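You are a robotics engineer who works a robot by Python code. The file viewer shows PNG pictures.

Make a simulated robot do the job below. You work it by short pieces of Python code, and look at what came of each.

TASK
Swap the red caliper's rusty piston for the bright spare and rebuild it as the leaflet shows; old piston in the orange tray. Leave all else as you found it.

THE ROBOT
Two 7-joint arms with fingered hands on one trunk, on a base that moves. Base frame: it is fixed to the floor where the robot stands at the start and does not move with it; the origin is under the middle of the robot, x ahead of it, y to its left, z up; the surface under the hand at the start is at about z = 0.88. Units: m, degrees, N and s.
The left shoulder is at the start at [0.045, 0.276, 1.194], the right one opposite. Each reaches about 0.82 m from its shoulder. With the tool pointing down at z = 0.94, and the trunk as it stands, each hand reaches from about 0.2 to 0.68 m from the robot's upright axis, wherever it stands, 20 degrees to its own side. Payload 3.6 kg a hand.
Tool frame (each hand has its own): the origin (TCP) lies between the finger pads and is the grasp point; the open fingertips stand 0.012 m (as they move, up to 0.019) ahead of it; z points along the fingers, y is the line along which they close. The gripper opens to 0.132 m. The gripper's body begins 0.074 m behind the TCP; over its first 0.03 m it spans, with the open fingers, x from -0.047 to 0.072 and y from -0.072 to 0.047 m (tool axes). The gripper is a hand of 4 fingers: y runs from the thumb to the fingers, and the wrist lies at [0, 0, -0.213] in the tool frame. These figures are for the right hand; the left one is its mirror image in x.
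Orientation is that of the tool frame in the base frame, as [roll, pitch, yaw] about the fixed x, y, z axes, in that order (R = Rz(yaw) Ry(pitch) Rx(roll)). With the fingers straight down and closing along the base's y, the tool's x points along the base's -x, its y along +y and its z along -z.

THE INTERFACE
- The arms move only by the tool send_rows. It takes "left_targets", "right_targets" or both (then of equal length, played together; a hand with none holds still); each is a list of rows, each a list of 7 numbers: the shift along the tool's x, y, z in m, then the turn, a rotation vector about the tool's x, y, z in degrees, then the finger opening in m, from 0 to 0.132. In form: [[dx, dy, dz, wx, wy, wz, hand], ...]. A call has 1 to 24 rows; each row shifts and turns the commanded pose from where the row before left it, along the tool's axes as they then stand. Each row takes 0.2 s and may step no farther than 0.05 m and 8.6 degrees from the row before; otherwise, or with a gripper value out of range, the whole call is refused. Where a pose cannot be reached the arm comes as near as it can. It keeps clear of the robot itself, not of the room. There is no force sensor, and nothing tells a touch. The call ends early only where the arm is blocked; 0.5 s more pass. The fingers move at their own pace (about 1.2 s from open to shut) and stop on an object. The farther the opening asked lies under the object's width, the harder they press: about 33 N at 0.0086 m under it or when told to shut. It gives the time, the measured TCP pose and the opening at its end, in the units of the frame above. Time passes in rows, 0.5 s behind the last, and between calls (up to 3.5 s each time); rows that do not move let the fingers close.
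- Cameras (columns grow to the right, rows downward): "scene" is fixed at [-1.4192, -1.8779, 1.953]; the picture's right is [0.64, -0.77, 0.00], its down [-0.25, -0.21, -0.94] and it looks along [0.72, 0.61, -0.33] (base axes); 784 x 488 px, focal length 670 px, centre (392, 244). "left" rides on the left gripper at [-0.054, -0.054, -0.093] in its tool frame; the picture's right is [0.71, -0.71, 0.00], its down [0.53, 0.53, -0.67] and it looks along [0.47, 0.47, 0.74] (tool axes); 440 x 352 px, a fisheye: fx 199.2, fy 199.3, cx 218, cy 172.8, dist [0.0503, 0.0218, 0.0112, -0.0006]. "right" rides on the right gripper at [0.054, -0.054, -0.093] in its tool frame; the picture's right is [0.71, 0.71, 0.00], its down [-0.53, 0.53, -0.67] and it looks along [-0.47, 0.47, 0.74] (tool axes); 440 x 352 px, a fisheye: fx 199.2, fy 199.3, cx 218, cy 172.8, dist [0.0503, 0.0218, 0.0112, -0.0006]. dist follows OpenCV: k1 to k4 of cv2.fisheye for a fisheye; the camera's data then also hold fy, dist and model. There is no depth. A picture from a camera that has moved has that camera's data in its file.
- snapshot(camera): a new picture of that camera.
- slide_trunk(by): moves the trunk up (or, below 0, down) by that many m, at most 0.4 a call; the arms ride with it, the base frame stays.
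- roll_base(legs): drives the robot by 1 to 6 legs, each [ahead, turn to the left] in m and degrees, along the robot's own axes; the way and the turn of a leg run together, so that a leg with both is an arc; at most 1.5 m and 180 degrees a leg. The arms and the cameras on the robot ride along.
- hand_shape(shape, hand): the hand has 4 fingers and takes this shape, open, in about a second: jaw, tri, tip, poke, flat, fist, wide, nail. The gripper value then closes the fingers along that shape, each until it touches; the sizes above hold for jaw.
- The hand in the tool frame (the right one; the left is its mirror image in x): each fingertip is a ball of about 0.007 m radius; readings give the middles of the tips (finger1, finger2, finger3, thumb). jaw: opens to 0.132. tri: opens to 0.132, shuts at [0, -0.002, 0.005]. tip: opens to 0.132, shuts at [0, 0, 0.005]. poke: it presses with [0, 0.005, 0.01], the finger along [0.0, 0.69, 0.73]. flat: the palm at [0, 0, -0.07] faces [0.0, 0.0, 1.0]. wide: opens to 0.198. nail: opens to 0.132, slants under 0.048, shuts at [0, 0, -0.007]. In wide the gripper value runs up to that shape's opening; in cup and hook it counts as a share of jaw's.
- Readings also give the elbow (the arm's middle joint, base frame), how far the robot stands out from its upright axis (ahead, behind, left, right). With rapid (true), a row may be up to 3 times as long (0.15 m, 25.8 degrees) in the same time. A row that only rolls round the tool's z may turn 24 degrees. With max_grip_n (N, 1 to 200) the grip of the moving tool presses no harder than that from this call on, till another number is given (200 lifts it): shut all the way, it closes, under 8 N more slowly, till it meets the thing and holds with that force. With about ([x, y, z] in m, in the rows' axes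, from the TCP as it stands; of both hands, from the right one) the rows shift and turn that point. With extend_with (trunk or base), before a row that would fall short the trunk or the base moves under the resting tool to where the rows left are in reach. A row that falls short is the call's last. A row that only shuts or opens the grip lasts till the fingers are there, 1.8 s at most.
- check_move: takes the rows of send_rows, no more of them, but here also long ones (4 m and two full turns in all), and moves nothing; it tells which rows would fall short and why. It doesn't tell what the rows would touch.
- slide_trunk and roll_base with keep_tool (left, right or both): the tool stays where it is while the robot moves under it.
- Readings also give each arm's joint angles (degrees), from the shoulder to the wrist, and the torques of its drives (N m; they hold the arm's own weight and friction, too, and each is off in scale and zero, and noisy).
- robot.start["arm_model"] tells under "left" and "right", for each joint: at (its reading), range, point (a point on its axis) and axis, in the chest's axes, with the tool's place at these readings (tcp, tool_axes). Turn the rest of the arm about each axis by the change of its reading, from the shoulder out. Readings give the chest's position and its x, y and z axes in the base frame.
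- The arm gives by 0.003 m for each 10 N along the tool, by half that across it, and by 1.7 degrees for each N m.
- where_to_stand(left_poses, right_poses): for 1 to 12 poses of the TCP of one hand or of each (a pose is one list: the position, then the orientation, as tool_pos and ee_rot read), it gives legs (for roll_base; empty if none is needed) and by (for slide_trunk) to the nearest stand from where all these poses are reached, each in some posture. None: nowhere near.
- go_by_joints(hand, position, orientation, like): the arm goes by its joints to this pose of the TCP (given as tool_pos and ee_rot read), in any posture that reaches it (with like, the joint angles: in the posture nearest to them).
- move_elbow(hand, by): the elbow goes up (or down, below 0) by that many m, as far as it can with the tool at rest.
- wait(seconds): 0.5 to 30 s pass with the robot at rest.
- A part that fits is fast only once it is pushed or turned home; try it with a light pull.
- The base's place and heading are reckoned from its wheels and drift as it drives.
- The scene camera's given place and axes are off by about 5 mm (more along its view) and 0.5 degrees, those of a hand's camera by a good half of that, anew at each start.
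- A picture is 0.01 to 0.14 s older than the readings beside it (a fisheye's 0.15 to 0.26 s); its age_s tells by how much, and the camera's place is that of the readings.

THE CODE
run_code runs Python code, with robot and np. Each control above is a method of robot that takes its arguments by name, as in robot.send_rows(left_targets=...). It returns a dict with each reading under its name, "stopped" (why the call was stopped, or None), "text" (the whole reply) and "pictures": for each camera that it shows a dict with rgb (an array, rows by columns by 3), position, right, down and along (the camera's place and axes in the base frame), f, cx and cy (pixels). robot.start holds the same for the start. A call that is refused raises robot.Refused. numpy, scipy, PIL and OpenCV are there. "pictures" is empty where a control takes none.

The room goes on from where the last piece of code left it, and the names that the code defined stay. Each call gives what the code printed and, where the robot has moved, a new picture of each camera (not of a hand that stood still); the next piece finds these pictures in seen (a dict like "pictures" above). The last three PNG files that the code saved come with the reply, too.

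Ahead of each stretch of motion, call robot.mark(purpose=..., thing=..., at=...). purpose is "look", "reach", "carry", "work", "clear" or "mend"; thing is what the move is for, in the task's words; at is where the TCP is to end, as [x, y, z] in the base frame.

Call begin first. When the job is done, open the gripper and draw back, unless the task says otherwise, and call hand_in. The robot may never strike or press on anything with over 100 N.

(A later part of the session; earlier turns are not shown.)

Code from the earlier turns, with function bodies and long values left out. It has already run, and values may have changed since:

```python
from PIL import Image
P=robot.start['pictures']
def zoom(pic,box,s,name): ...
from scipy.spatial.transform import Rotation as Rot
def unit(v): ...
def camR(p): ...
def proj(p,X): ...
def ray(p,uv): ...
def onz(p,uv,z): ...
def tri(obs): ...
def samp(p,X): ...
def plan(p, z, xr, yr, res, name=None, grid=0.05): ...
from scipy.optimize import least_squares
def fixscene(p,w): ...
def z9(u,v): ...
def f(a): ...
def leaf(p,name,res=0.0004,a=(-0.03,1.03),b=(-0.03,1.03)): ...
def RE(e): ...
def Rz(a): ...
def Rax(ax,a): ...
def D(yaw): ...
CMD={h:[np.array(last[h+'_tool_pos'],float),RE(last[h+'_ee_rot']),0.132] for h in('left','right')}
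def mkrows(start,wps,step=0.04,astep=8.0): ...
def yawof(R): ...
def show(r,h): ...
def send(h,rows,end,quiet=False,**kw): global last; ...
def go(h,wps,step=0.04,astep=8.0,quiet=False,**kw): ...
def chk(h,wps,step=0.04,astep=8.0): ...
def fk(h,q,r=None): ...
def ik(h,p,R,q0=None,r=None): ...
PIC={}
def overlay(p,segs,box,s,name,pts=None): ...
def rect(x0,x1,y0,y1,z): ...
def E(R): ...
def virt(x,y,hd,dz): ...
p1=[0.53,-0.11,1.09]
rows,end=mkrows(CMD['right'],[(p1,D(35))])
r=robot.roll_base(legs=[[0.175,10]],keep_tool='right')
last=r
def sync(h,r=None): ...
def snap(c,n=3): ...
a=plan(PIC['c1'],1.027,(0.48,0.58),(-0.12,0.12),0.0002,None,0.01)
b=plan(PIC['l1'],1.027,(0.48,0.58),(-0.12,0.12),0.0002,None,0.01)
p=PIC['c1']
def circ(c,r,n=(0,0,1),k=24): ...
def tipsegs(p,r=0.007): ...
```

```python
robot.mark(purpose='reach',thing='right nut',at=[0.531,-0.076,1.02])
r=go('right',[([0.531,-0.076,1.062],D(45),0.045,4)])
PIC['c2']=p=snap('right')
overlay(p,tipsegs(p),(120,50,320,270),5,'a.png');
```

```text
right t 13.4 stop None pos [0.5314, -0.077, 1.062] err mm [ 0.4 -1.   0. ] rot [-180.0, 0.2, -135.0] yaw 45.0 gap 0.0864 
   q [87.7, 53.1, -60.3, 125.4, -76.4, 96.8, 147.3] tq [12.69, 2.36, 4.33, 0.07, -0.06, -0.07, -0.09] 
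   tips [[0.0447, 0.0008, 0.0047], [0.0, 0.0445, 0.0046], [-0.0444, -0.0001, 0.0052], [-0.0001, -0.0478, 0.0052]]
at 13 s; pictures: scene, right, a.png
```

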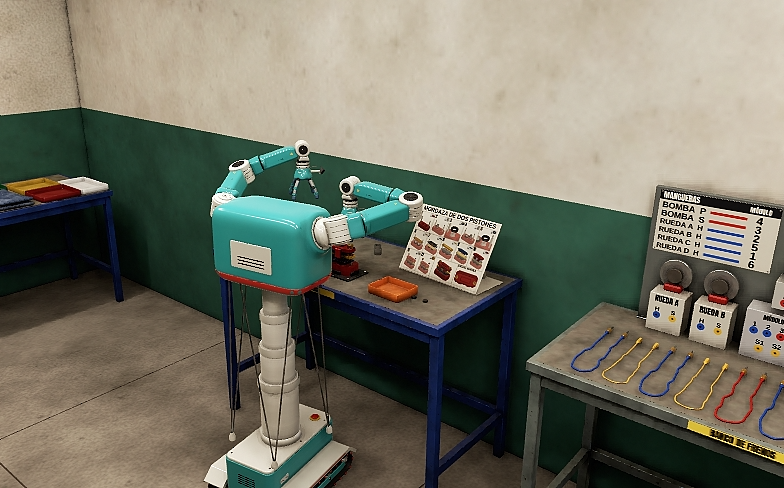

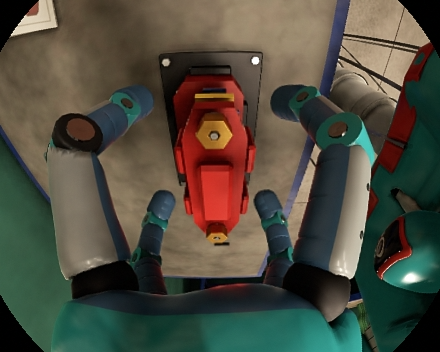

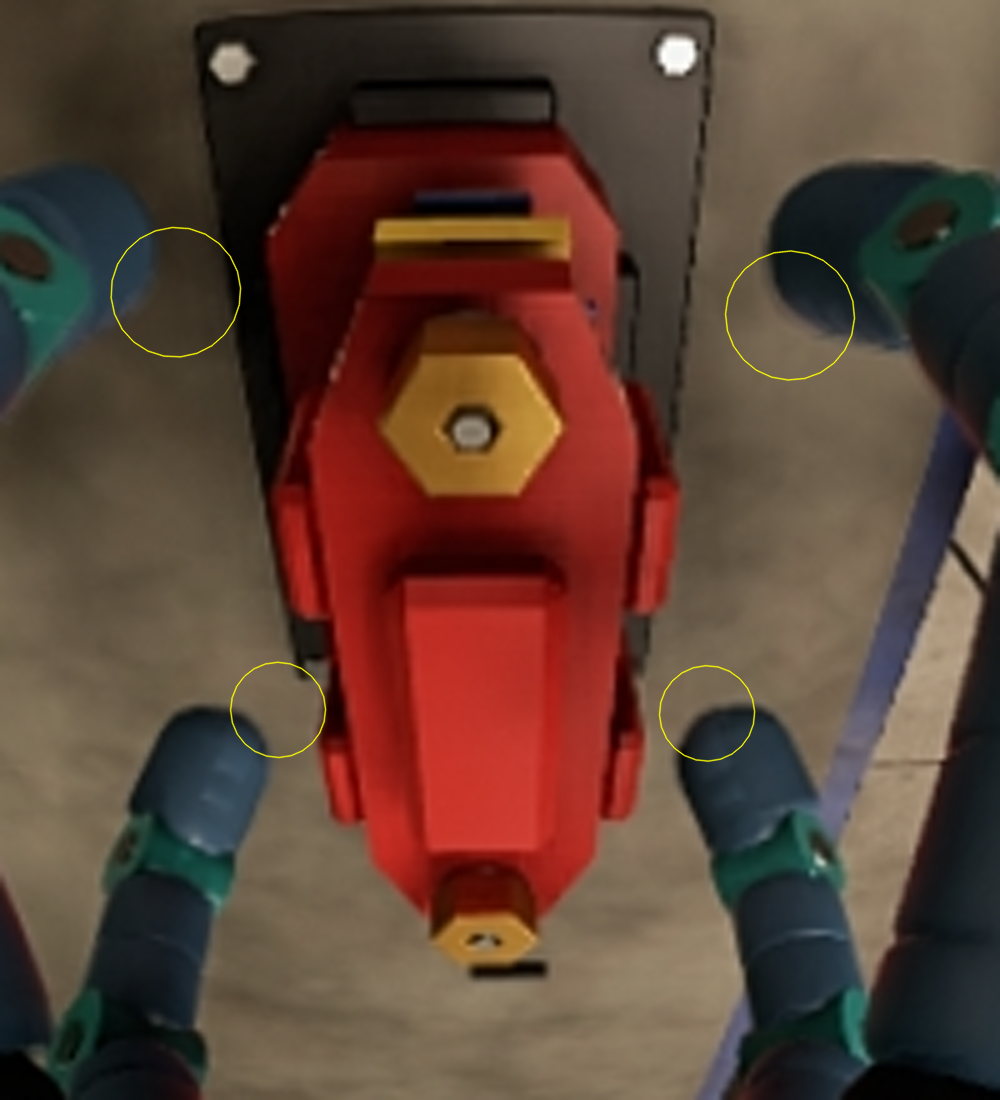

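```python
r=robot.snapshot(camera='right'); print(r.keys())
c=robot.check_move(right_targets=[[0,0,0,0,0,0,0.045]]); print(c['text'])
PIC['c2']=p=snap('right')
print(p['position'],p['age_s'])
p['tips']=np.array([[0.0295,0,0.005],[0,0.0295,0.005],[-0.0295,0,0.005],[0,-0.0295,0.005]])
overlay(p,tipsegs(p),(120,50,320,270),5,'a.png');
```

```text
dict_keys(['stopped', 'text', 'taken', 'pictures'])
every row is in reach
right fingertips at the last pose, as now bent (base frame): [[0.51, -0.098, 1.056], [0.51, -0.054, 1.056], [0.554, -0.054, 1.056], [0.555, -0.1, 1.055]]
[ 0.5311 -0.1523  1.1545] 0.211
at 14 s; pictures: scene, right, a.png
```

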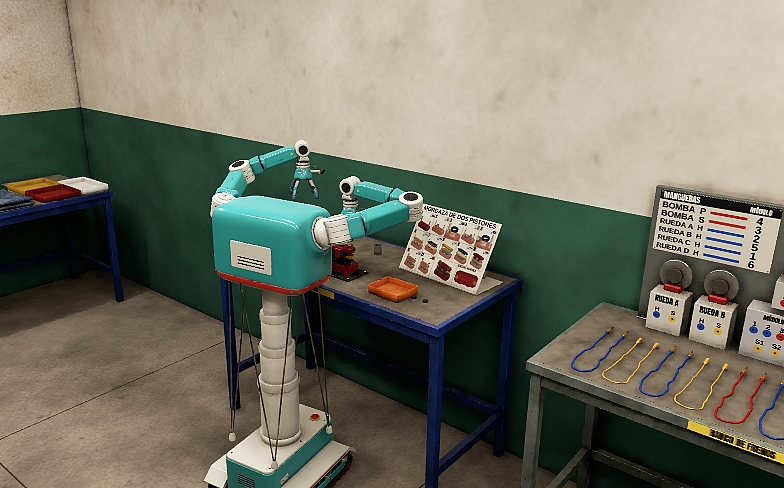

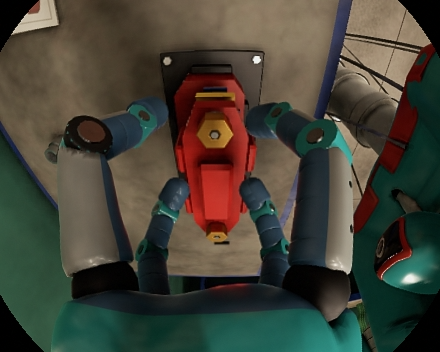

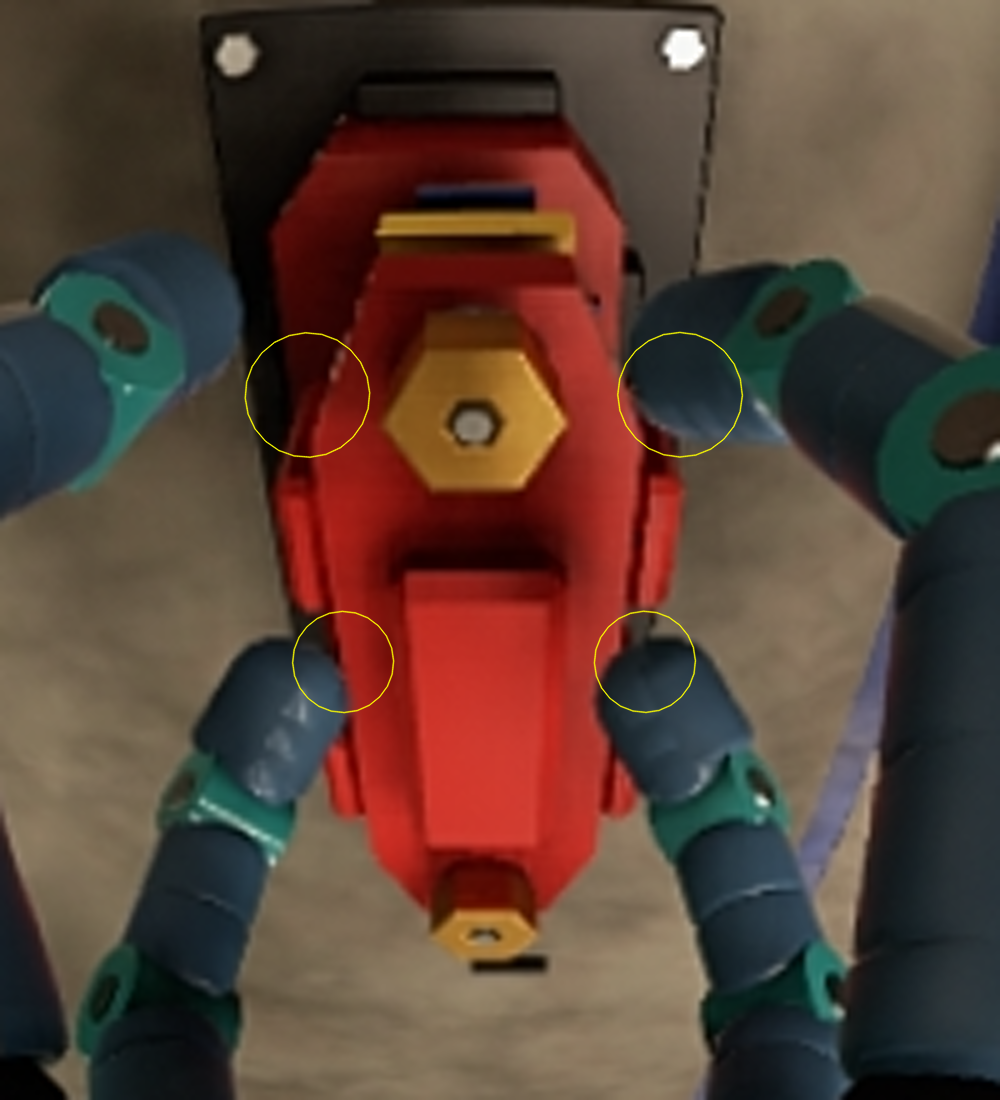

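```python
def settle(t=0.5):
    global last
    last=robot.wait(seconds=t); return last
r=settle(); show(r,'right')
PIC['c2']=p=snap('right')
overlay(p,tipsegs(p),(120,50,320,270),5,'a.png');
print(p['tR'].T@(p['position']-p['tp']))
```

```text
right t 14.4 stop None pos [0.5316, -0.0772, 1.0619] err mm [ 0.6 -1.2 -0.1] rot [-180.0, 0.3, -135.0] yaw 45.0 gap 0.0396 
   q [87.6, 53.2, -60.2, 125.5, -76.5, 96.8, 147.4] tq [12.66, 2.31, 3.73, -0.72, -0.03, 0.05, -0.06] 
   tips [[0.021, 0.0006, 0.0025], [-0.0002, 0.0213, 0.0024], [-0.0209, -0.0007, 0.0039], [-0.0001, -0.0249, 0.0035]]
[ 0.05438065 -0.05303301 -0.09388602]
at 14 s; pictures: scene, right, a.png
```

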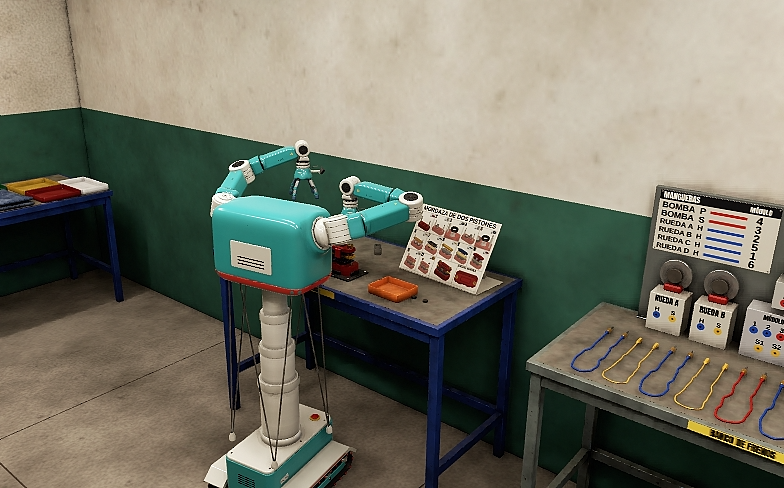

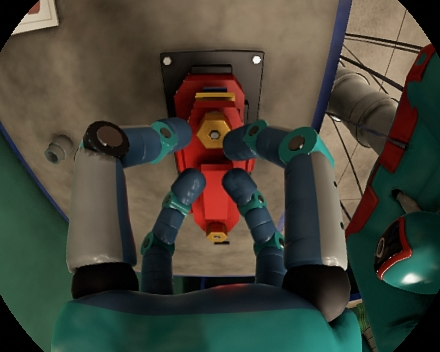

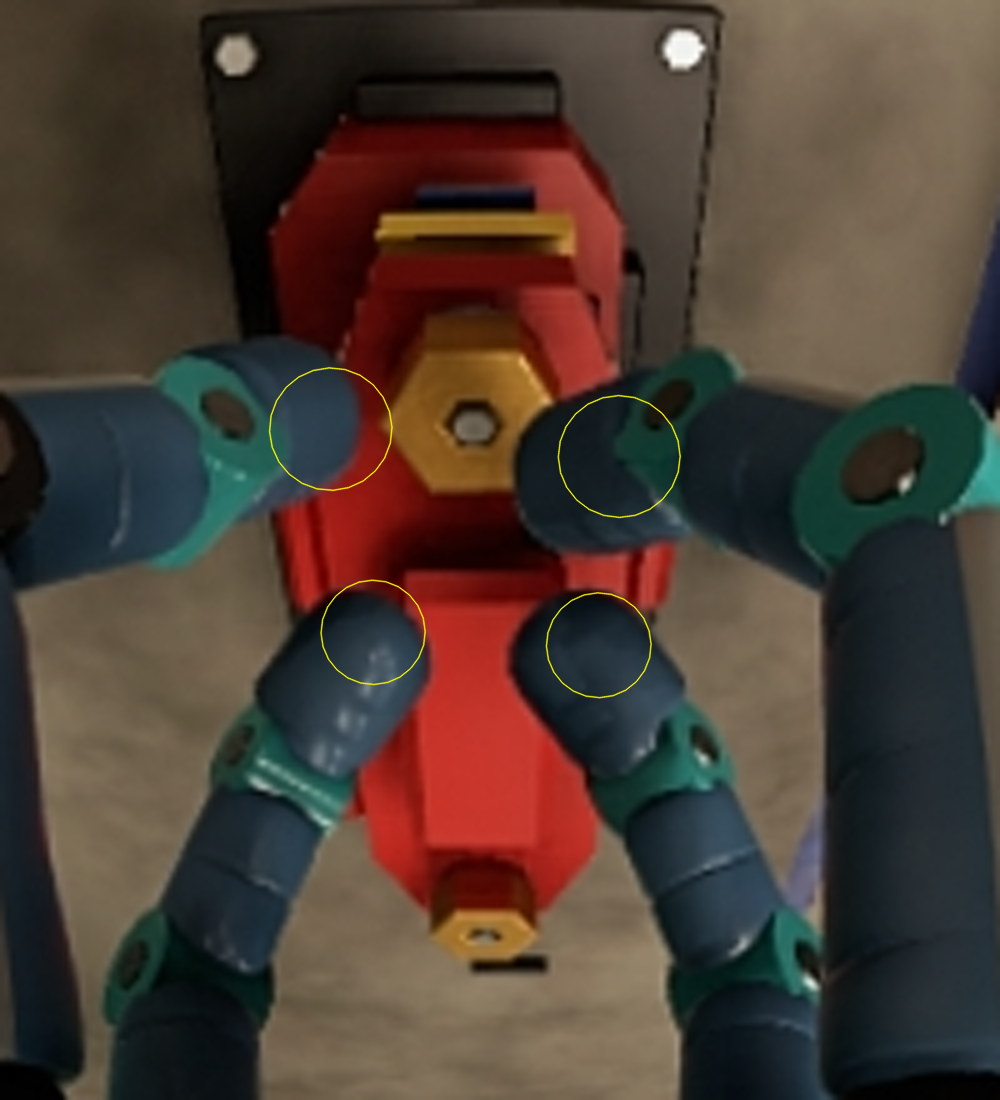

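```python
r=settle(1.0); show(r,'right')
PIC['c2']=p=snap('right')
overlay(p,tipsegs(p),(120,50,320,270),5,'a.png');
print(p['position'],p['tR'].T@(p['position']-p['tp']), camR(p)@p['tR'])
print(fk('right',last['right_joint angles'])[0])
```

```text
right t 15.4 stop None pos [0.5316, -0.0772, 1.062] err mm [ 0.6 -1.2  0. ] rot [-180.0, 0.3, -135.0] yaw 45.0 gap 0.0442 
   q [87.6, 53.2, -60.2, 125.5, -76.5, 96.8, 147.4] tq [12.26, 1.97, 4.21, -0.34, -0.02, 0.07, -0.1] 
   tips [[0.0287, -0.0006, 0.0043], [-0.0005, 0.0294, 0.0044], [-0.0291, -0.0006, 0.0048], [0.0003, -0.0289, 0.005]]
[ 0.5303 -0.1535  1.1555] [ 0.05438117 -0.05303301 -0.09378602] [[ 0.7068264   0.7073847   0.00182162]
 [-0.52664448  0.52794458 -0.66627329]
 [-0.47227325  0.46998021  0.74570542]]
[ 0.52975703 -0.07624972  1.06535687]
at 15 s; pictures: scene, right, a.png
```

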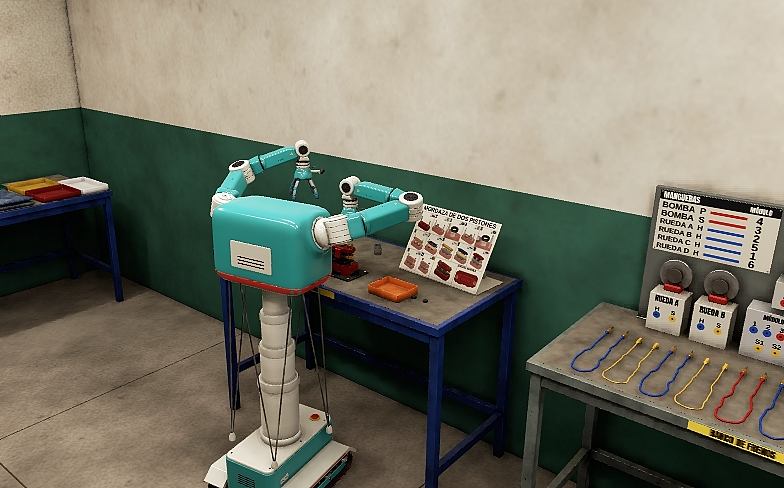

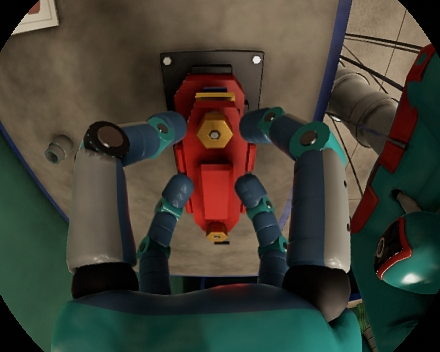

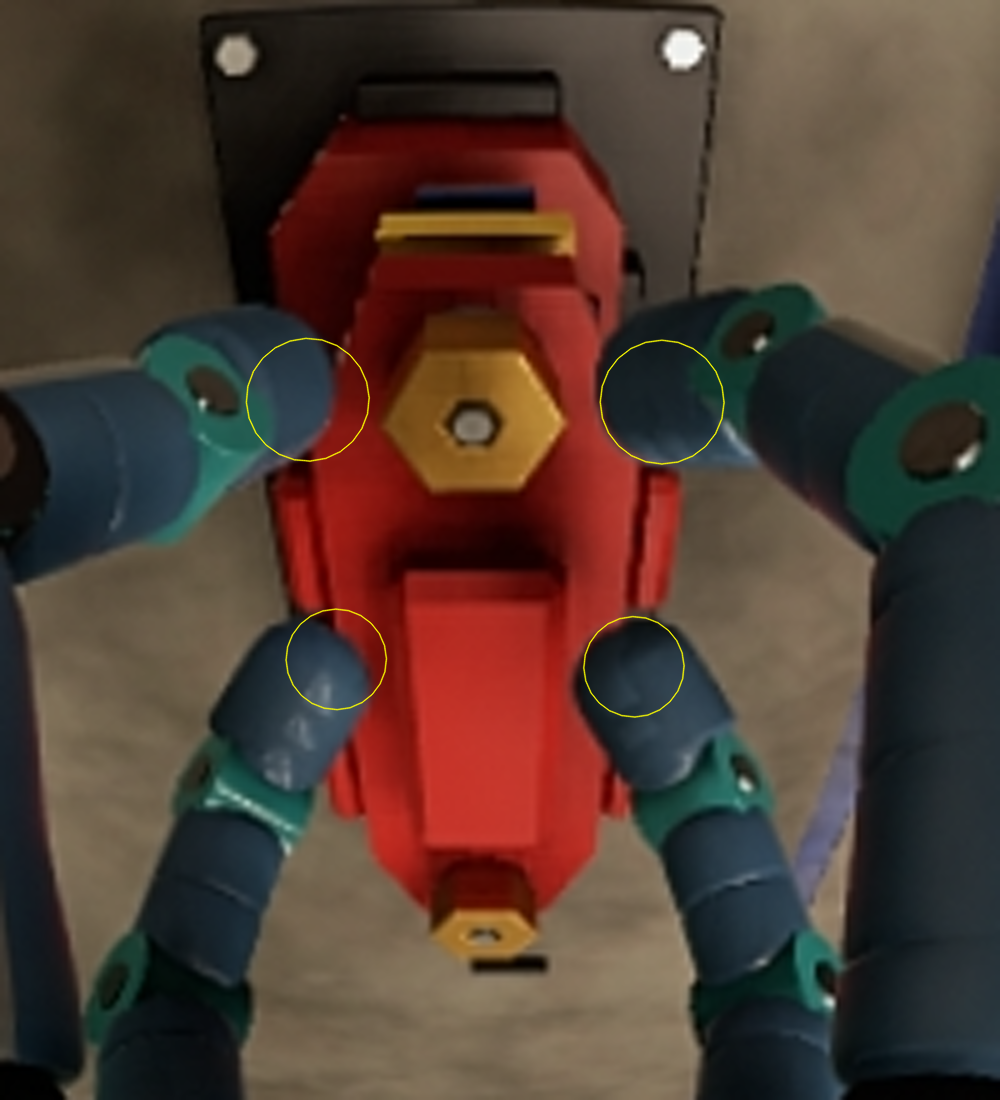

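```python
PIC['r0']=dict(P['right'],hand='right'); PIC['l0']=dict(P['left'],hand='left')
for k in('leafA','leafB','c0'): PIC[k]['hand']='right'
def blob(p,uv,r=4,thr=0.5):
    g=p['rgb'].astype(float).min(2); u,v=uv
    for it in range(3):
        u0,v0=int(round(u)),int(round(v)); w=g[max(v0-r,0):v0+r+1,max(u0-r,0):u0+r+1]
        V,U=np.mgrid[max(v0-r,0):v0+r+1,max(u0-r,0):u0+r+1]
        m=np.clip(w-(w.min()+thr*(w.max()-w.min())),0,None)*(np.hypot(U-u,V-v)<=r+0.5)
        u,v=(m*U).sum()/m.sum(),(m*V).sum()/m.sum()
    return (round(u,2),round(v,2))
def zz(x0,y0,s): return lambda u,v:(x0+(u+.5)/s-.5,y0+(v+.5)/s-.5)
OBS=[]
def ob(pic,name,uv,refine=0,sig=0.4):
    if refine: uv=blob(PIC[pic],uv,refine)
    OBS.append((pic,name,np.array(uv,float),sig))
z=zz(0,0,3); ob('r0','bFR',z(781,445),4); ob('r0','bBR',z(648,545),4); ob('r0','nR',z(779,702),0,0.7); ob('r0','spare',z(571,755),0,1.0)
ob('l0','bFL',z(860,129),5)
ob('leafB','spare',zz(350,50,10)(378,455))
z=zz(100,0,4); ob('c0','bFR',z(610,290),5); ob('c0','bBR',z(311,345),5); ob('c0','bFL',z(646,711),4); ob('c0','nR',z(496,586)); ob('c0','nL',z(561,909))
z=zz(50,30,4); ob('c1','bFR',z(799,164),5); ob('c1','bBR',z(499,216),5); ob('c1','bFL',z(832,592),4); ob('c1','nR',z(680,456)); ob('c1','nL',z(744,788))
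z=zz(120,50,5); ob('c2','bFR',z(682,49),5); ob('c2','bBR',z(236,54),5); ob('c2','nR',z(474,421)); ob('c2','nL',z(485,934))
z=zz(320,0,8); ob('l1','bBL',z(204,285),5); ob('l1','bFL',z(320,712),4); ob('l1','nL',z(822,660))
zoom(PIC['c2'],(35,125,85,175),14,'b.png')
PRE={'r0','l0','leafA','leafB','c0'}
def corr(p,m,e=None,b=None):
    q=dict(p); C=camR(p); pos=p['position']+C.T@m[:3]; C=Rot.from_rotvec(m[3:]).as_matrix()@C
    if e is not None: pos=pos+e[:3]; C=C@Rot.from_rotvec(e[3:]).as_matrix().T
    if b is not None: Rb=Rz(np.degrees(b[2])); pos=Rb@(pos-[0.5,0,0])+[0.5+b[0],b[1],b[3]]; C=C@Rb.T
    q['position']=pos; q['right'],q['down'],q['along']=C; return q
FEAT={'bFR':[0.49,-0.1,0.885],'bBR':[0.59,-0.1,0.885],'bFL':[0.49,0.1,0.885],'bBL':[0.59,0.1,0.885],'nR':[0.532,-0.076,1.027],'nL':[0.532,0.076,1.027],'spare':[0.793,-0.005,0.94]}
MOUNT={'right':np.zeros(6),'left':np.zeros(6)}; PERR={}
def extra(F):
    e=[(F['bFR'][2]-F[k][2])/0.0003 for k in('bBR','bFL','bBL')]+[(F['nR'][2]-F['nL'][2])/0.0003]
    e+=list((F['bFR']+F['bBL']-F['bBR']-F['bFL'])[:2]/0.0003)
    return e
def ba(verbose=True):
    pics=sorted({o[0] for o in OBS}); fs=sorted({o[1] for o in OBS})
    x0=np.r_[MOUNT['right'],MOUNT['left'],np.zeros(4),np.concatenate([PERR.get(k,np.zeros(6)) for k in pics]),np.concatenate([FEAT[f] for f in fs])]
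    def un(x):
        M={'right':x[:6],'left':x[6:12]}; Ee={k:x[16+6*i:22+6*i] for i,k in enumerate(pics)}; o=16+6*len(pics)
        return M,x[12:16],Ee,{f:x[o+3*i:o+3+3*i] for i,f in enumerate(fs)}
    def res(x):
        M,b,Ee,F=un(x); Q={k:corr(PIC[k],M[PIC[k]['hand']],Ee[k],b if k in PRE else None) for k in pics}
        r=[(proj(Q[k],F[f])-uv)/s for k,f,uv,s in OBS]
        r+=[M[h]/([0.002]*3+[0.004]*3) for h in M]+[b/[0.005,0.005,0.01,0.001]]+[Ee[k]/([0.0006]*3+[0.0025]*3) for k in pics]+[np.array(extra(F))]
        return np.concatenate(r)
    s=least_squares(res,x0,x_scale=0.001); M,b,Ee,F=un(s.x); sd=np.sqrt(np.diag(np.linalg.inv(s.jac.T@s.jac))); Ms,bs,_,Fs=un(sd)
    MOUNT.update(M); PERR.update(Ee); FEAT.update(F)
    if verbose:
        for h in M: print(h,(M[h][:3]*1000).round(1),np.degrees(M[h][3:]).round(2),'sd',(Ms[h][:3]*1000).round(1),np.degrees(Ms[h][3:]).round(2))
        print('base',b.round(4),'cost',round(s.cost,1),'n',len(OBS))
        for f in fs: print(f,F[f].round(4),(Fs[f]*1000).round(1))
        print('big res',[(o[0],o[1],(s.fun[2*i:2*i+2]*o[3]).round(1)) for i,o in enumerate(OBS) if np.abs(s.fun[2*i:2*i+2]).max()>2])
ba()
```

```text
right [-0.4 -1.1  2. ] [ 0.09 -0.07 -0.16] sd [1.5 1.7 1.7] [0.19 0.19 0.18]
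left [ 2.   1.1 -1.7] [-0.05 -0.19 -0.08] sd [1.8 1.6 1.7] [0.2  0.21 0.21]
base [ 0.0039 -0.0001 -0.0028  0.0005] cost 15.2 n 23
bBL [0.5931 0.1035 0.8939] [1.8 2.  2.5]
bBR [ 0.5949 -0.1077  0.8938] [1.7 1.6 2.5]
bFL [0.4827 0.1033 0.8939] [1.7 1.9 2.5]
bFR [ 0.4844 -0.1079  0.8939] [1.5 1.6 2.5]
nL [0.5334 0.0724 1.0239] [1.6 2.1 1.9]
nR [ 0.5339 -0.0753  1.024 ] [1.5 1.5 2. ]
spare [ 0.8013 -0.0026  0.9365] [7.3 8.9 6.4]
big res [('r0', 'bBR', array([-0.2,  0.8]))]
at 15 s; pictures: b.png
```

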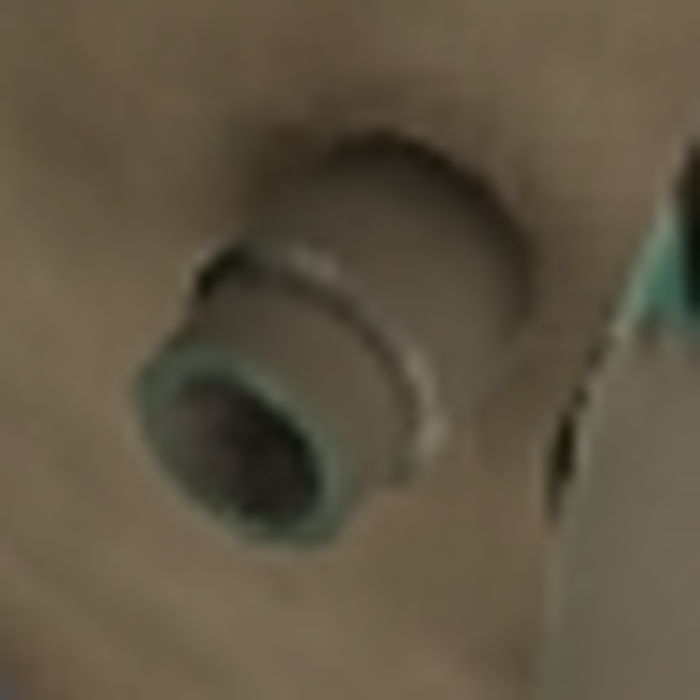

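```python
ob('c2','spare',zz(35,125,14)(243,447))
_extra0=extra
def ba(verbose=True):
    pics=sorted({o[0] for o in OBS}); fs=sorted({o[1] for o in OBS})
    x0=np.r_[MOUNT['right'],MOUNT['left'],np.zeros(4),np.concatenate([PERR.get(k,np.zeros(6)) for k in pics]),np.concatenate([FEAT[f] for f in fs])]
    def un(x):
        M={'right':x[:6],'left':x[6:12]}; Ee={k:x[16+6*i:22+6*i] for i,k in enumerate(pics)}; o=16+6*len(pics)
        return M,x[12:16],Ee,{f:x[o+3*i:o+3+3*i] for i,f in enumerate(fs)}
    def res(x):
        M,b,Ee,F=un(x); Q={k:corr(PIC[k],M[PIC[k]['hand']],Ee[k],b if k in PRE else None) for k in pics}
        r=[(proj(Q[k],F[f])-uv)/s for k,f,uv,s in OBS]
        r+=[M[h]/([0.002]*3+[0.004]*3) for h in M]+[b/[0.005,0.005,0.01,0.001]]+[Ee[k]/([0.0006]*3+[0.0025]*3) for k in pics]+[np.array(extra(F))]
        r+=[(proj(corr(TOOLCAM[h],M[h]),X)-uv)/np.array(s) for h,X,uv,s in TOBS]
        return np.concatenate(r)
    s=least_squares(res,x0,x_scale=0.001); M,b,Ee,F=un(s.x); sd=np.sqrt(np.diag(np.linalg.inv(s.jac.T@s.jac))); Ms,bs,_,Fs=un(sd)
    MOUNT.update(M); PERR.update(Ee); FEAT.update(F); BASEOFF[:]=b
    if verbose:
        for h in M: print(h,(M[h][:3]*1000).round(1),np.degrees(M[h][3:]).round(2),'sd',(Ms[h][:3]*1000).round(1),np.degrees(Ms[h][3:]).round(2))
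        print('base',b.round(4),'cost',round(s.cost,1),'n',len(OBS))
        for f in fs: print(f,F[f].round(4),(Fs[f]*1000).round(1))
        print('big res',[(o[0],o[1],(s.fun[2*i:2*i+2]*o[3]).round(1)) for i,o in enumerate(OBS) if np.abs(s.fun[2*i:2*i+2]).max()>2])
BASEOFF=np.zeros(4)
a_=np.radians(42.0); s_,c_=np.sin(a_)/2**.5,np.cos(a_)/2**.5
TOOLCAM={}
for h,sg in(('right',1),('left',-1)):
    q={k:P[h][k] for k in('f','fy','cx','cy','dist','model')}
    q['position']=np.array([0.0542*sg,-0.0542,-0.093]); q['along']=np.array([-sg*s_,s_,np.cos(a_)]); q['down']=np.array([-sg*c_,c_,-np.sin(a_)]); q['right']=np.cross(q['down'],q['along'])
    TOOLCAM[h]=q
print(camR(TOOLCAM['right']).round(4), proj(TOOLCAM['right'],[0,0,0.005]))
z=zz(120,50,5)
TOBS=[('right',np.array([0.0145,-0.0145,0.005]),z(465,390),(0.8,4)),('right',np.array([-0.0145,0.0145,0.005]),z(472,672),(0.8,4))]
ba()
```

```text
[[ 0.7071  0.7071 -0.    ]
 [-0.5255  0.5255 -0.6691]
 [-0.4731  0.4731  0.7431]] [218.         158.98941284]
right [ 2.5 -0.6  3.7] [ 0.12 -0.11 -0.25] sd [0.5 1.2 1.5] [0.18 0.18 0.16]
left [ 3.1  2.1 -1.1] [ 0.02 -0.22 -0.17] sd [1.8 1.5 1.7] [0.2 0.2 0.2]
base [ 0.0037 -0.0004 -0.0029  0.0005] cost 18.8 n 24
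bBL [0.5902 0.1034 0.8952] [1.2 1.9 2.2]
bBR [ 0.5915 -0.1064  0.8951] [0.9 1.4 2.2]
bFL [0.4804 0.1033 0.8952] [1.3 1.8 2.2]
bFR [ 0.4818 -0.1064  0.8952] [0.9 1.3 2.2]
nL [0.5307 0.0719 1.0244] [0.9 1.9 1.7]
nR [ 0.5311 -0.0745  1.0245] [0.7 1.3 1.7]
spare [0.8107 0.011  0.9299] [4.7 4.1 4.1]
big res []
at 15 s; pictures: none, as the robot has not moved
```

```python
robot.mark(purpose='reach',thing='right nut',at=[0.531,-0.0745,1.025])
r=go('right',[([0.5308,-0.0742,1.032],None,None,2),([0.5308,-0.0742,1.025],None,None,2)])
PIC['c3']=p=snap('right')
zoom(p,(140,80,290,230),6,'a.png')
```

```text
right t 16.5 stop None pos [0.5309, -0.0748, 1.0245] err mm [ 0.1 -0.6 -0.5] rot [-180.0, 0.2, -135.0] yaw 45.0 gap 0.0442 
   q [83.8, 52.1, -63.4, 127.0, -82.2, 94.3, 147.9] tq [12.16, 1.86, 3.71, -0.18, -0.01, -0.04, -0.12] 
   tips [[0.0287, -0.0006, 0.0043], [-0.0005, 0.0294, 0.0044], [-0.0291, -0.0006, 0.0048], [0.0003, -0.0289, 0.005]]
at 17 s; pictures: scene, right, a.png
```

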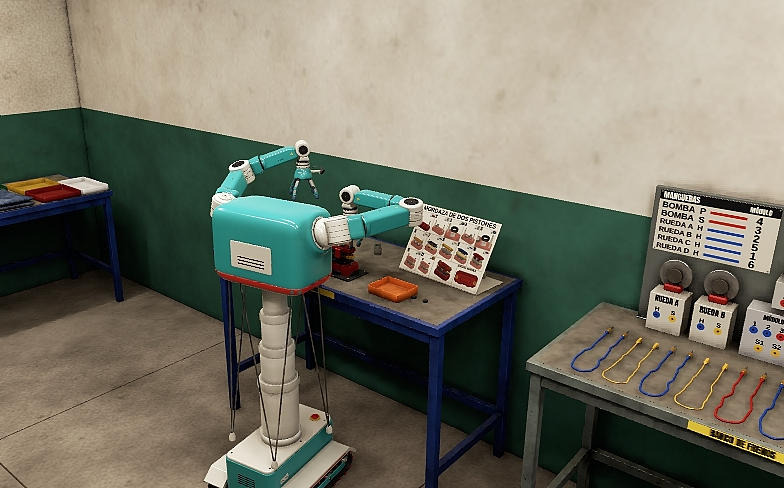

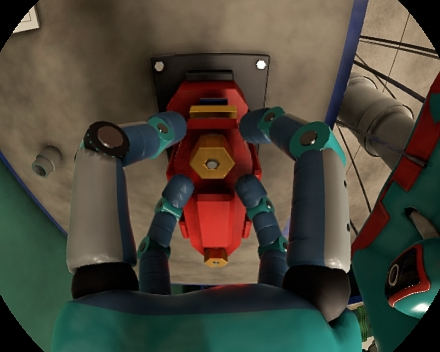

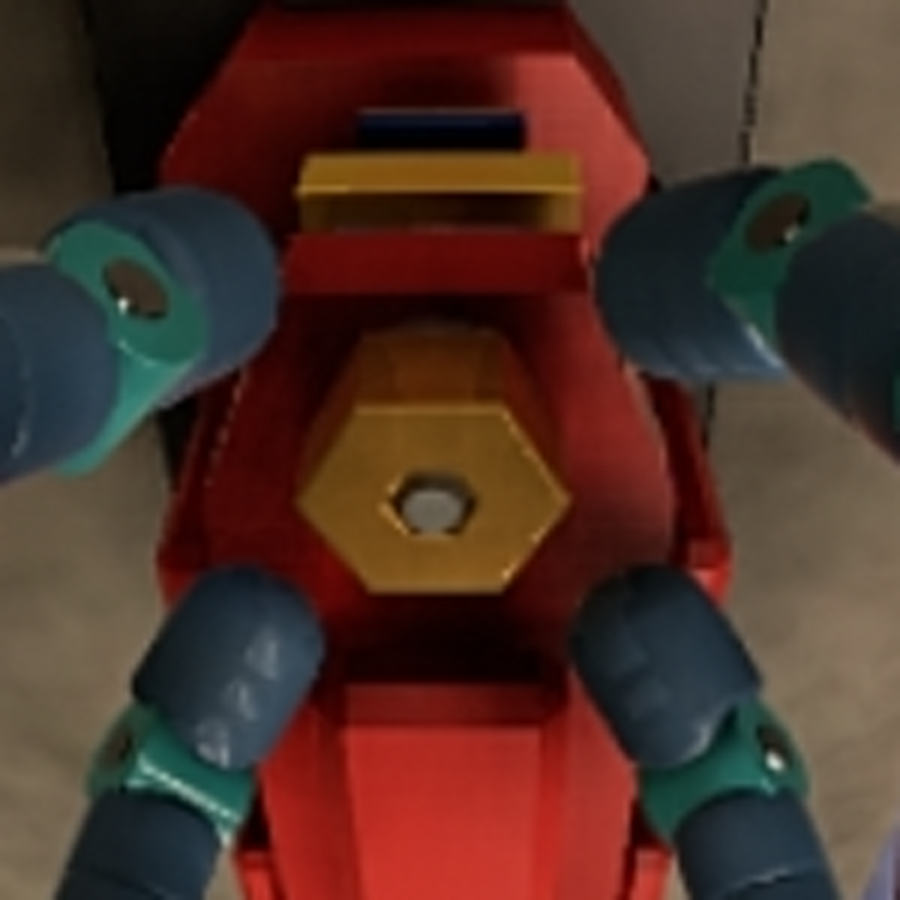

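```python
z=zz(140,80,6); ob('c3','nR',z(434,500)); ob('c3','bFR',(261,64),5); ob('c3','bBR',(159,66),5); ob('c3','nL',(217,262),0,1.0)
def grip(h,g,n=None,k=1):
    kw={} if n is None else {'max_grip_n':n}
    rows=[[0,0,0,0,0,0,g]]*k; return send(h,rows,[CMD[h][0],CMD[h][1],g],**kw)
robot.mark(purpose='work',thing='right nut',at=[0.531,-0.0745,1.025])
r=grip('right',0.0,20,2)
PIC['c4']=p=snap('right')
zoom(p,(140,80,290,230),6,'a.png')
```

```text
right t 18.6 stop None pos [0.5306, -0.074, 1.0241] err mm [-0.2  0.2 -0.9] rot [-180.0, 0.3, -135.0] yaw 45.0 gap 0.0202 
   q [83.8, 52.0, -63.4, 127.0, -82.4, 94.2, 148.0] tq [12.54, 2.4, 4.58, -0.46, 0.07, 0.01, -0.07] 
   tips [[0.0135, -0.0008, 0.0048], [0.0001, 0.0186, 0.0056], [-0.0188, 0.0003, 0.0051], [-0.0002, -0.0148, 0.0053]]
at 19 s; pictures: scene, right, a.png
```

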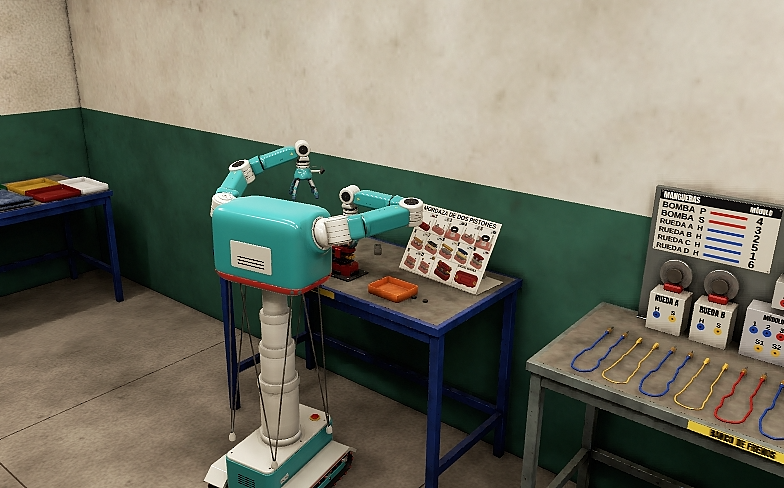

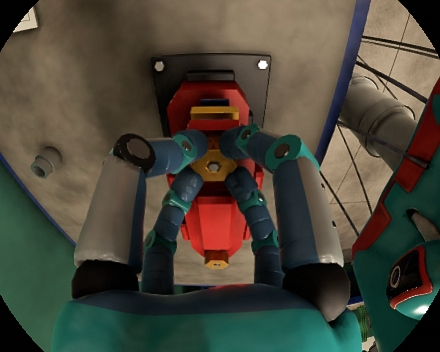

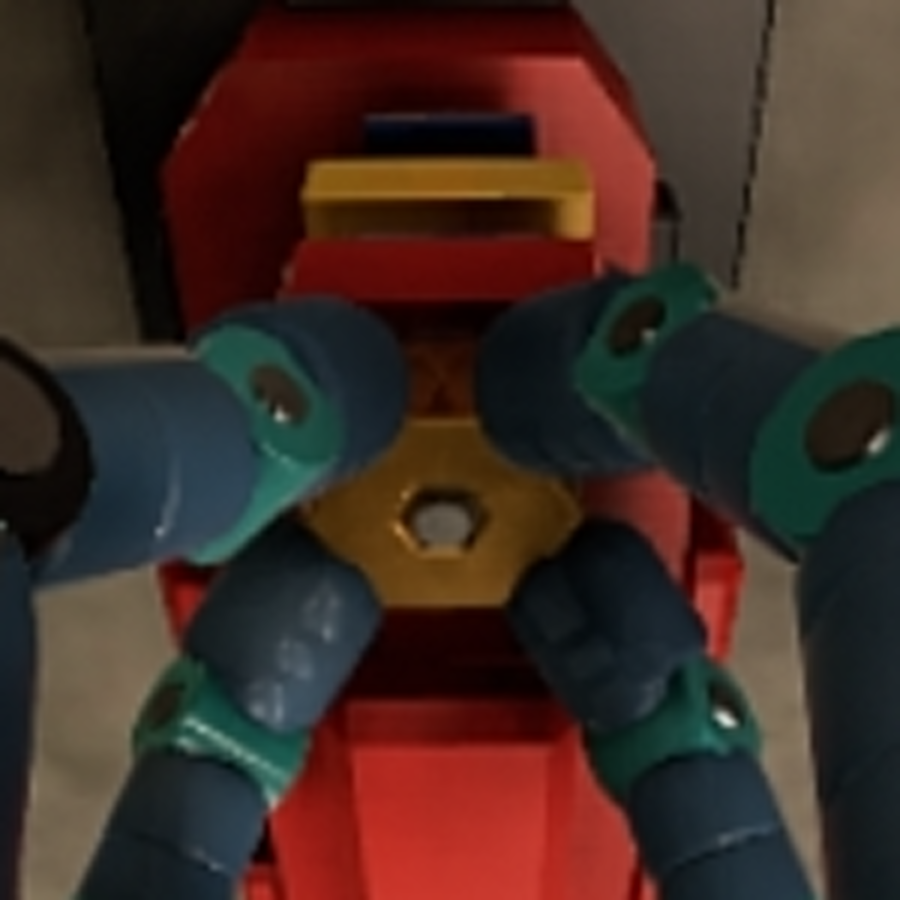

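```python
def roll(h,ang,dz=0.0,g=None,step=24.0,pre=None,quiet=False,**kw):
    # ang>0: anticlockwise seen from above (tool pointing down)
    p,R,g0=CMD[h]; g=g0 if g is None else g; rows=[]
    if pre: rows,(p,R,g0)=mkrows(CMD[h],pre)
    if dz: step=min(step,8.5)
    n=int(np.ceil(abs(ang)/step))
    rows+=[[0,0,-dz/n,0,0,-ang/n,g]]*n
    return send(h,rows,[p-R[:,2]*dz,R@Rz(-ang),g],quiet,**kw)
r=roll('right',90,step=18,pre=[([0.5312,-0.0715,1.025],None,0.0)],max_grip_n=25)
PIC['c5']=p=snap('right')
zoom(p,(110,40,330,280),5,'a.png')
```

```text
right t 20.3 stop None pos [0.5339, -0.0722, 1.0248] err mm [ 2.7 -0.7 -0.2] rot [-180.0, 0.0, -45.4] yaw 134.6 gap 0.0201 
   q [80.6, 49.8, -59.6, 126.0, -83.6, 98.0, 58.5] tq [12.3, 1.61, 4.38, 1.28, 0.82, -0.34, -0.14] 
   tips [[0.0139, 0.0002, 0.0032], [0.0, 0.0175, 0.0039], [-0.0178, -0.0004, 0.0043], [0.0003, -0.0145, 0.0039]]
at 20 s; pictures: scene, right, a.png
```

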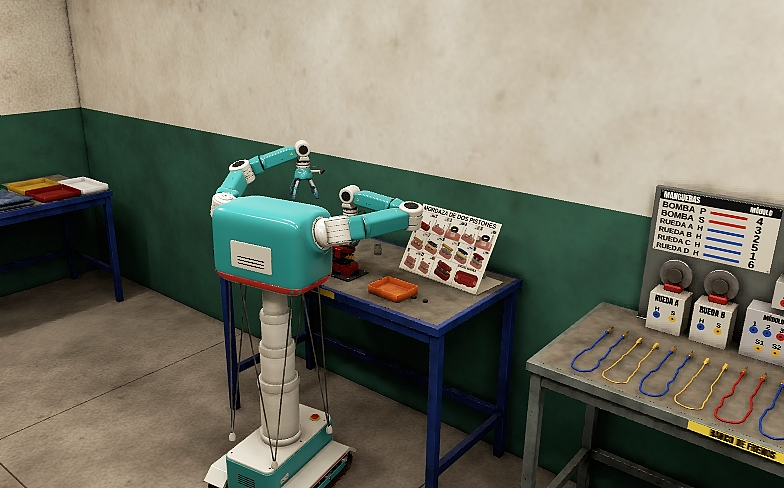

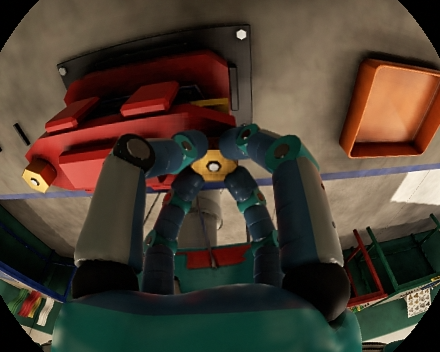

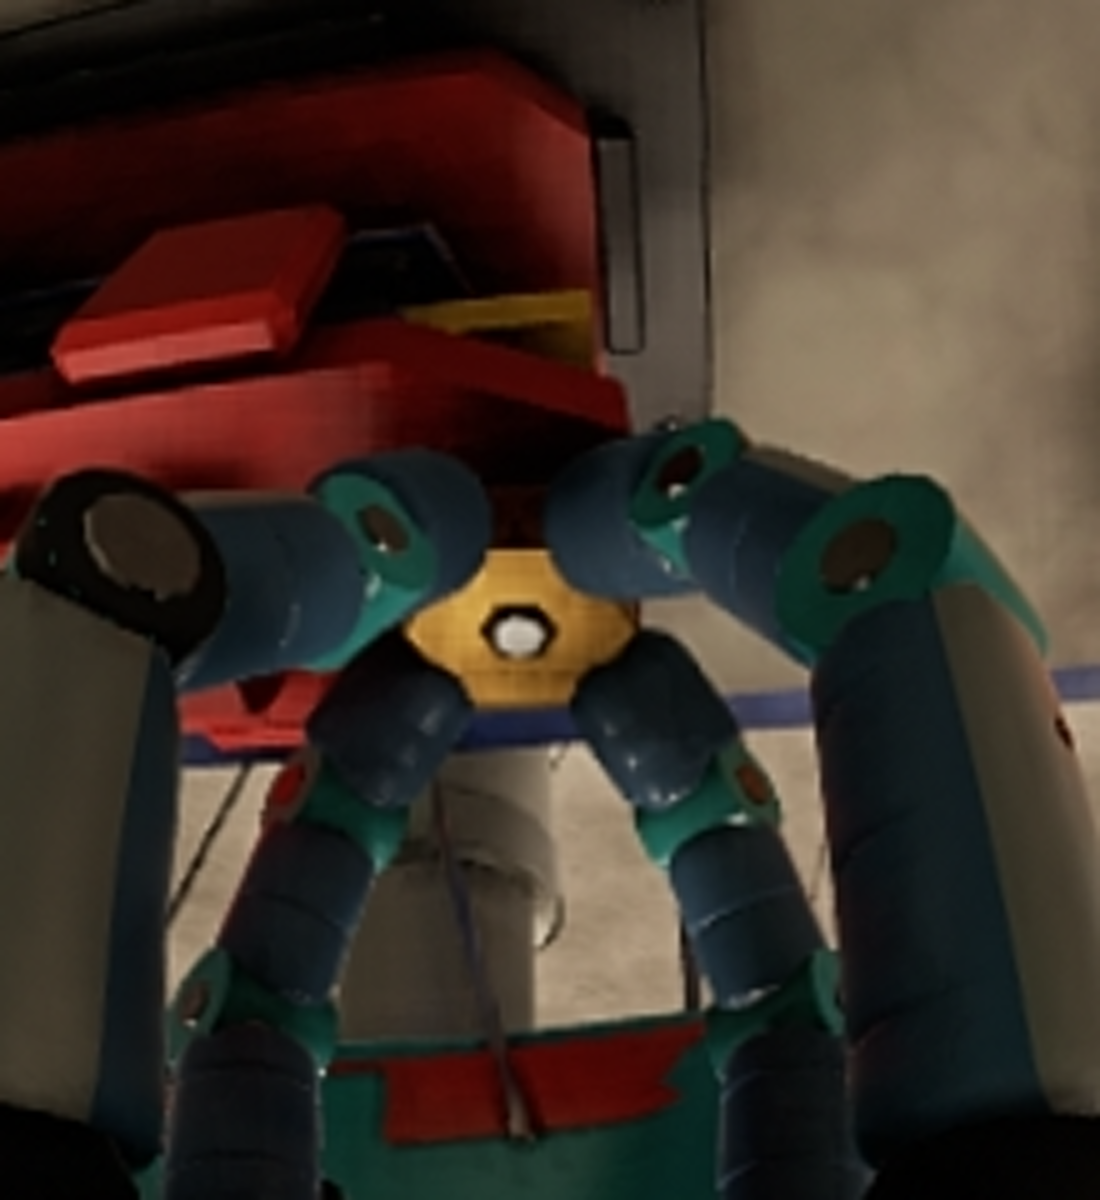

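```python
def centre(h,r=None):
    t=np.array((r or last)[h+'_fingertips']); return np.array([(t[0,0]+t[2,0])/2,(t[1,1]+t[3,1])/2,0])
def roll(h,ang,off=None,g=None,step=24.0,quiet=False,**kw):
    p,R,g0=CMD[h]; g=g0 if g is None else g
    n=int(np.ceil(abs(ang)/step)); rows=[[0,0,0,0,0,-ang/n,g]]*n; R1=R@Rz(-ang)
    if off is not None: kw['about']=[float(x) for x in off]; p=p+R@off-R1@off
    return send(h,rows,[p,R1,g],quiet,**kw)
off=np.array([-0.002,0.0015,0]); NR=np.array([0.5313,-0.0715])
try: print(robot.check_move(right_targets=[[0,0,0,0,0,-22,0]]*10,about=list(off))['text'])
except Exception as e: print('ref',e)
pt=np.r_[NR,1.0255]-CMD['right'][1]@off
r=go('right',[(pt,None,0.0)])
r=roll('right',90,off,step=22.5)
PIC['c6']=p=snap('right')
zoom(p,(110,40,330,280),5,'a.png')
```

```text
every row is in reach
right fingertips at the last pose, as now bent (base frame): [[0.514, -0.071, 1.02], [0.529, -0.055, 1.02], [0.545, -0.074, 1.02], [0.526, -0.087, 1.02]]
right t 20.6 stop None pos [0.534, -0.0723, 1.025] err mm [ 0.2 -0.4 -0.5] rot [179.9, 0.1, -45.0] yaw 135.0 gap 0.0202 
   q [80.6, 49.9, -59.6, 125.8, -83.5, 98.0, 57.7] tq [13.33, 2.77, 4.94, -0.13, 0.39, 0.21, -0.12] 
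   tips [[0.0139, 0.0002, 0.0032], [0.0, 0.0175, 0.0039], [-0.0178, -0.0004, 0.0043], [0.0004, -0.0127, 0.0041]]
right t 21.9 stop None pos [0.53, -0.069, 1.0245] err mm [-1.7  0.  -1. ] rot [-179.7, -0.1, 45.1] yaw -134.9 gap 0.0202 
   q [81.4, 49.8, -60.0, 125.9, -83.0, 97.3, -31.9] tq [13.82, 2.76, 4.83, -1.3, -1.0, 0.03, -0.11] 
   tips [[0.0136, 0.001, 0.0046], [0.0, 0.0175, 0.0039], [-0.0178, -0.0004, 0.0043], [0.0004, -0.0127, 0.0041]]
at 22 s; pictures: scene, right, a.png
```

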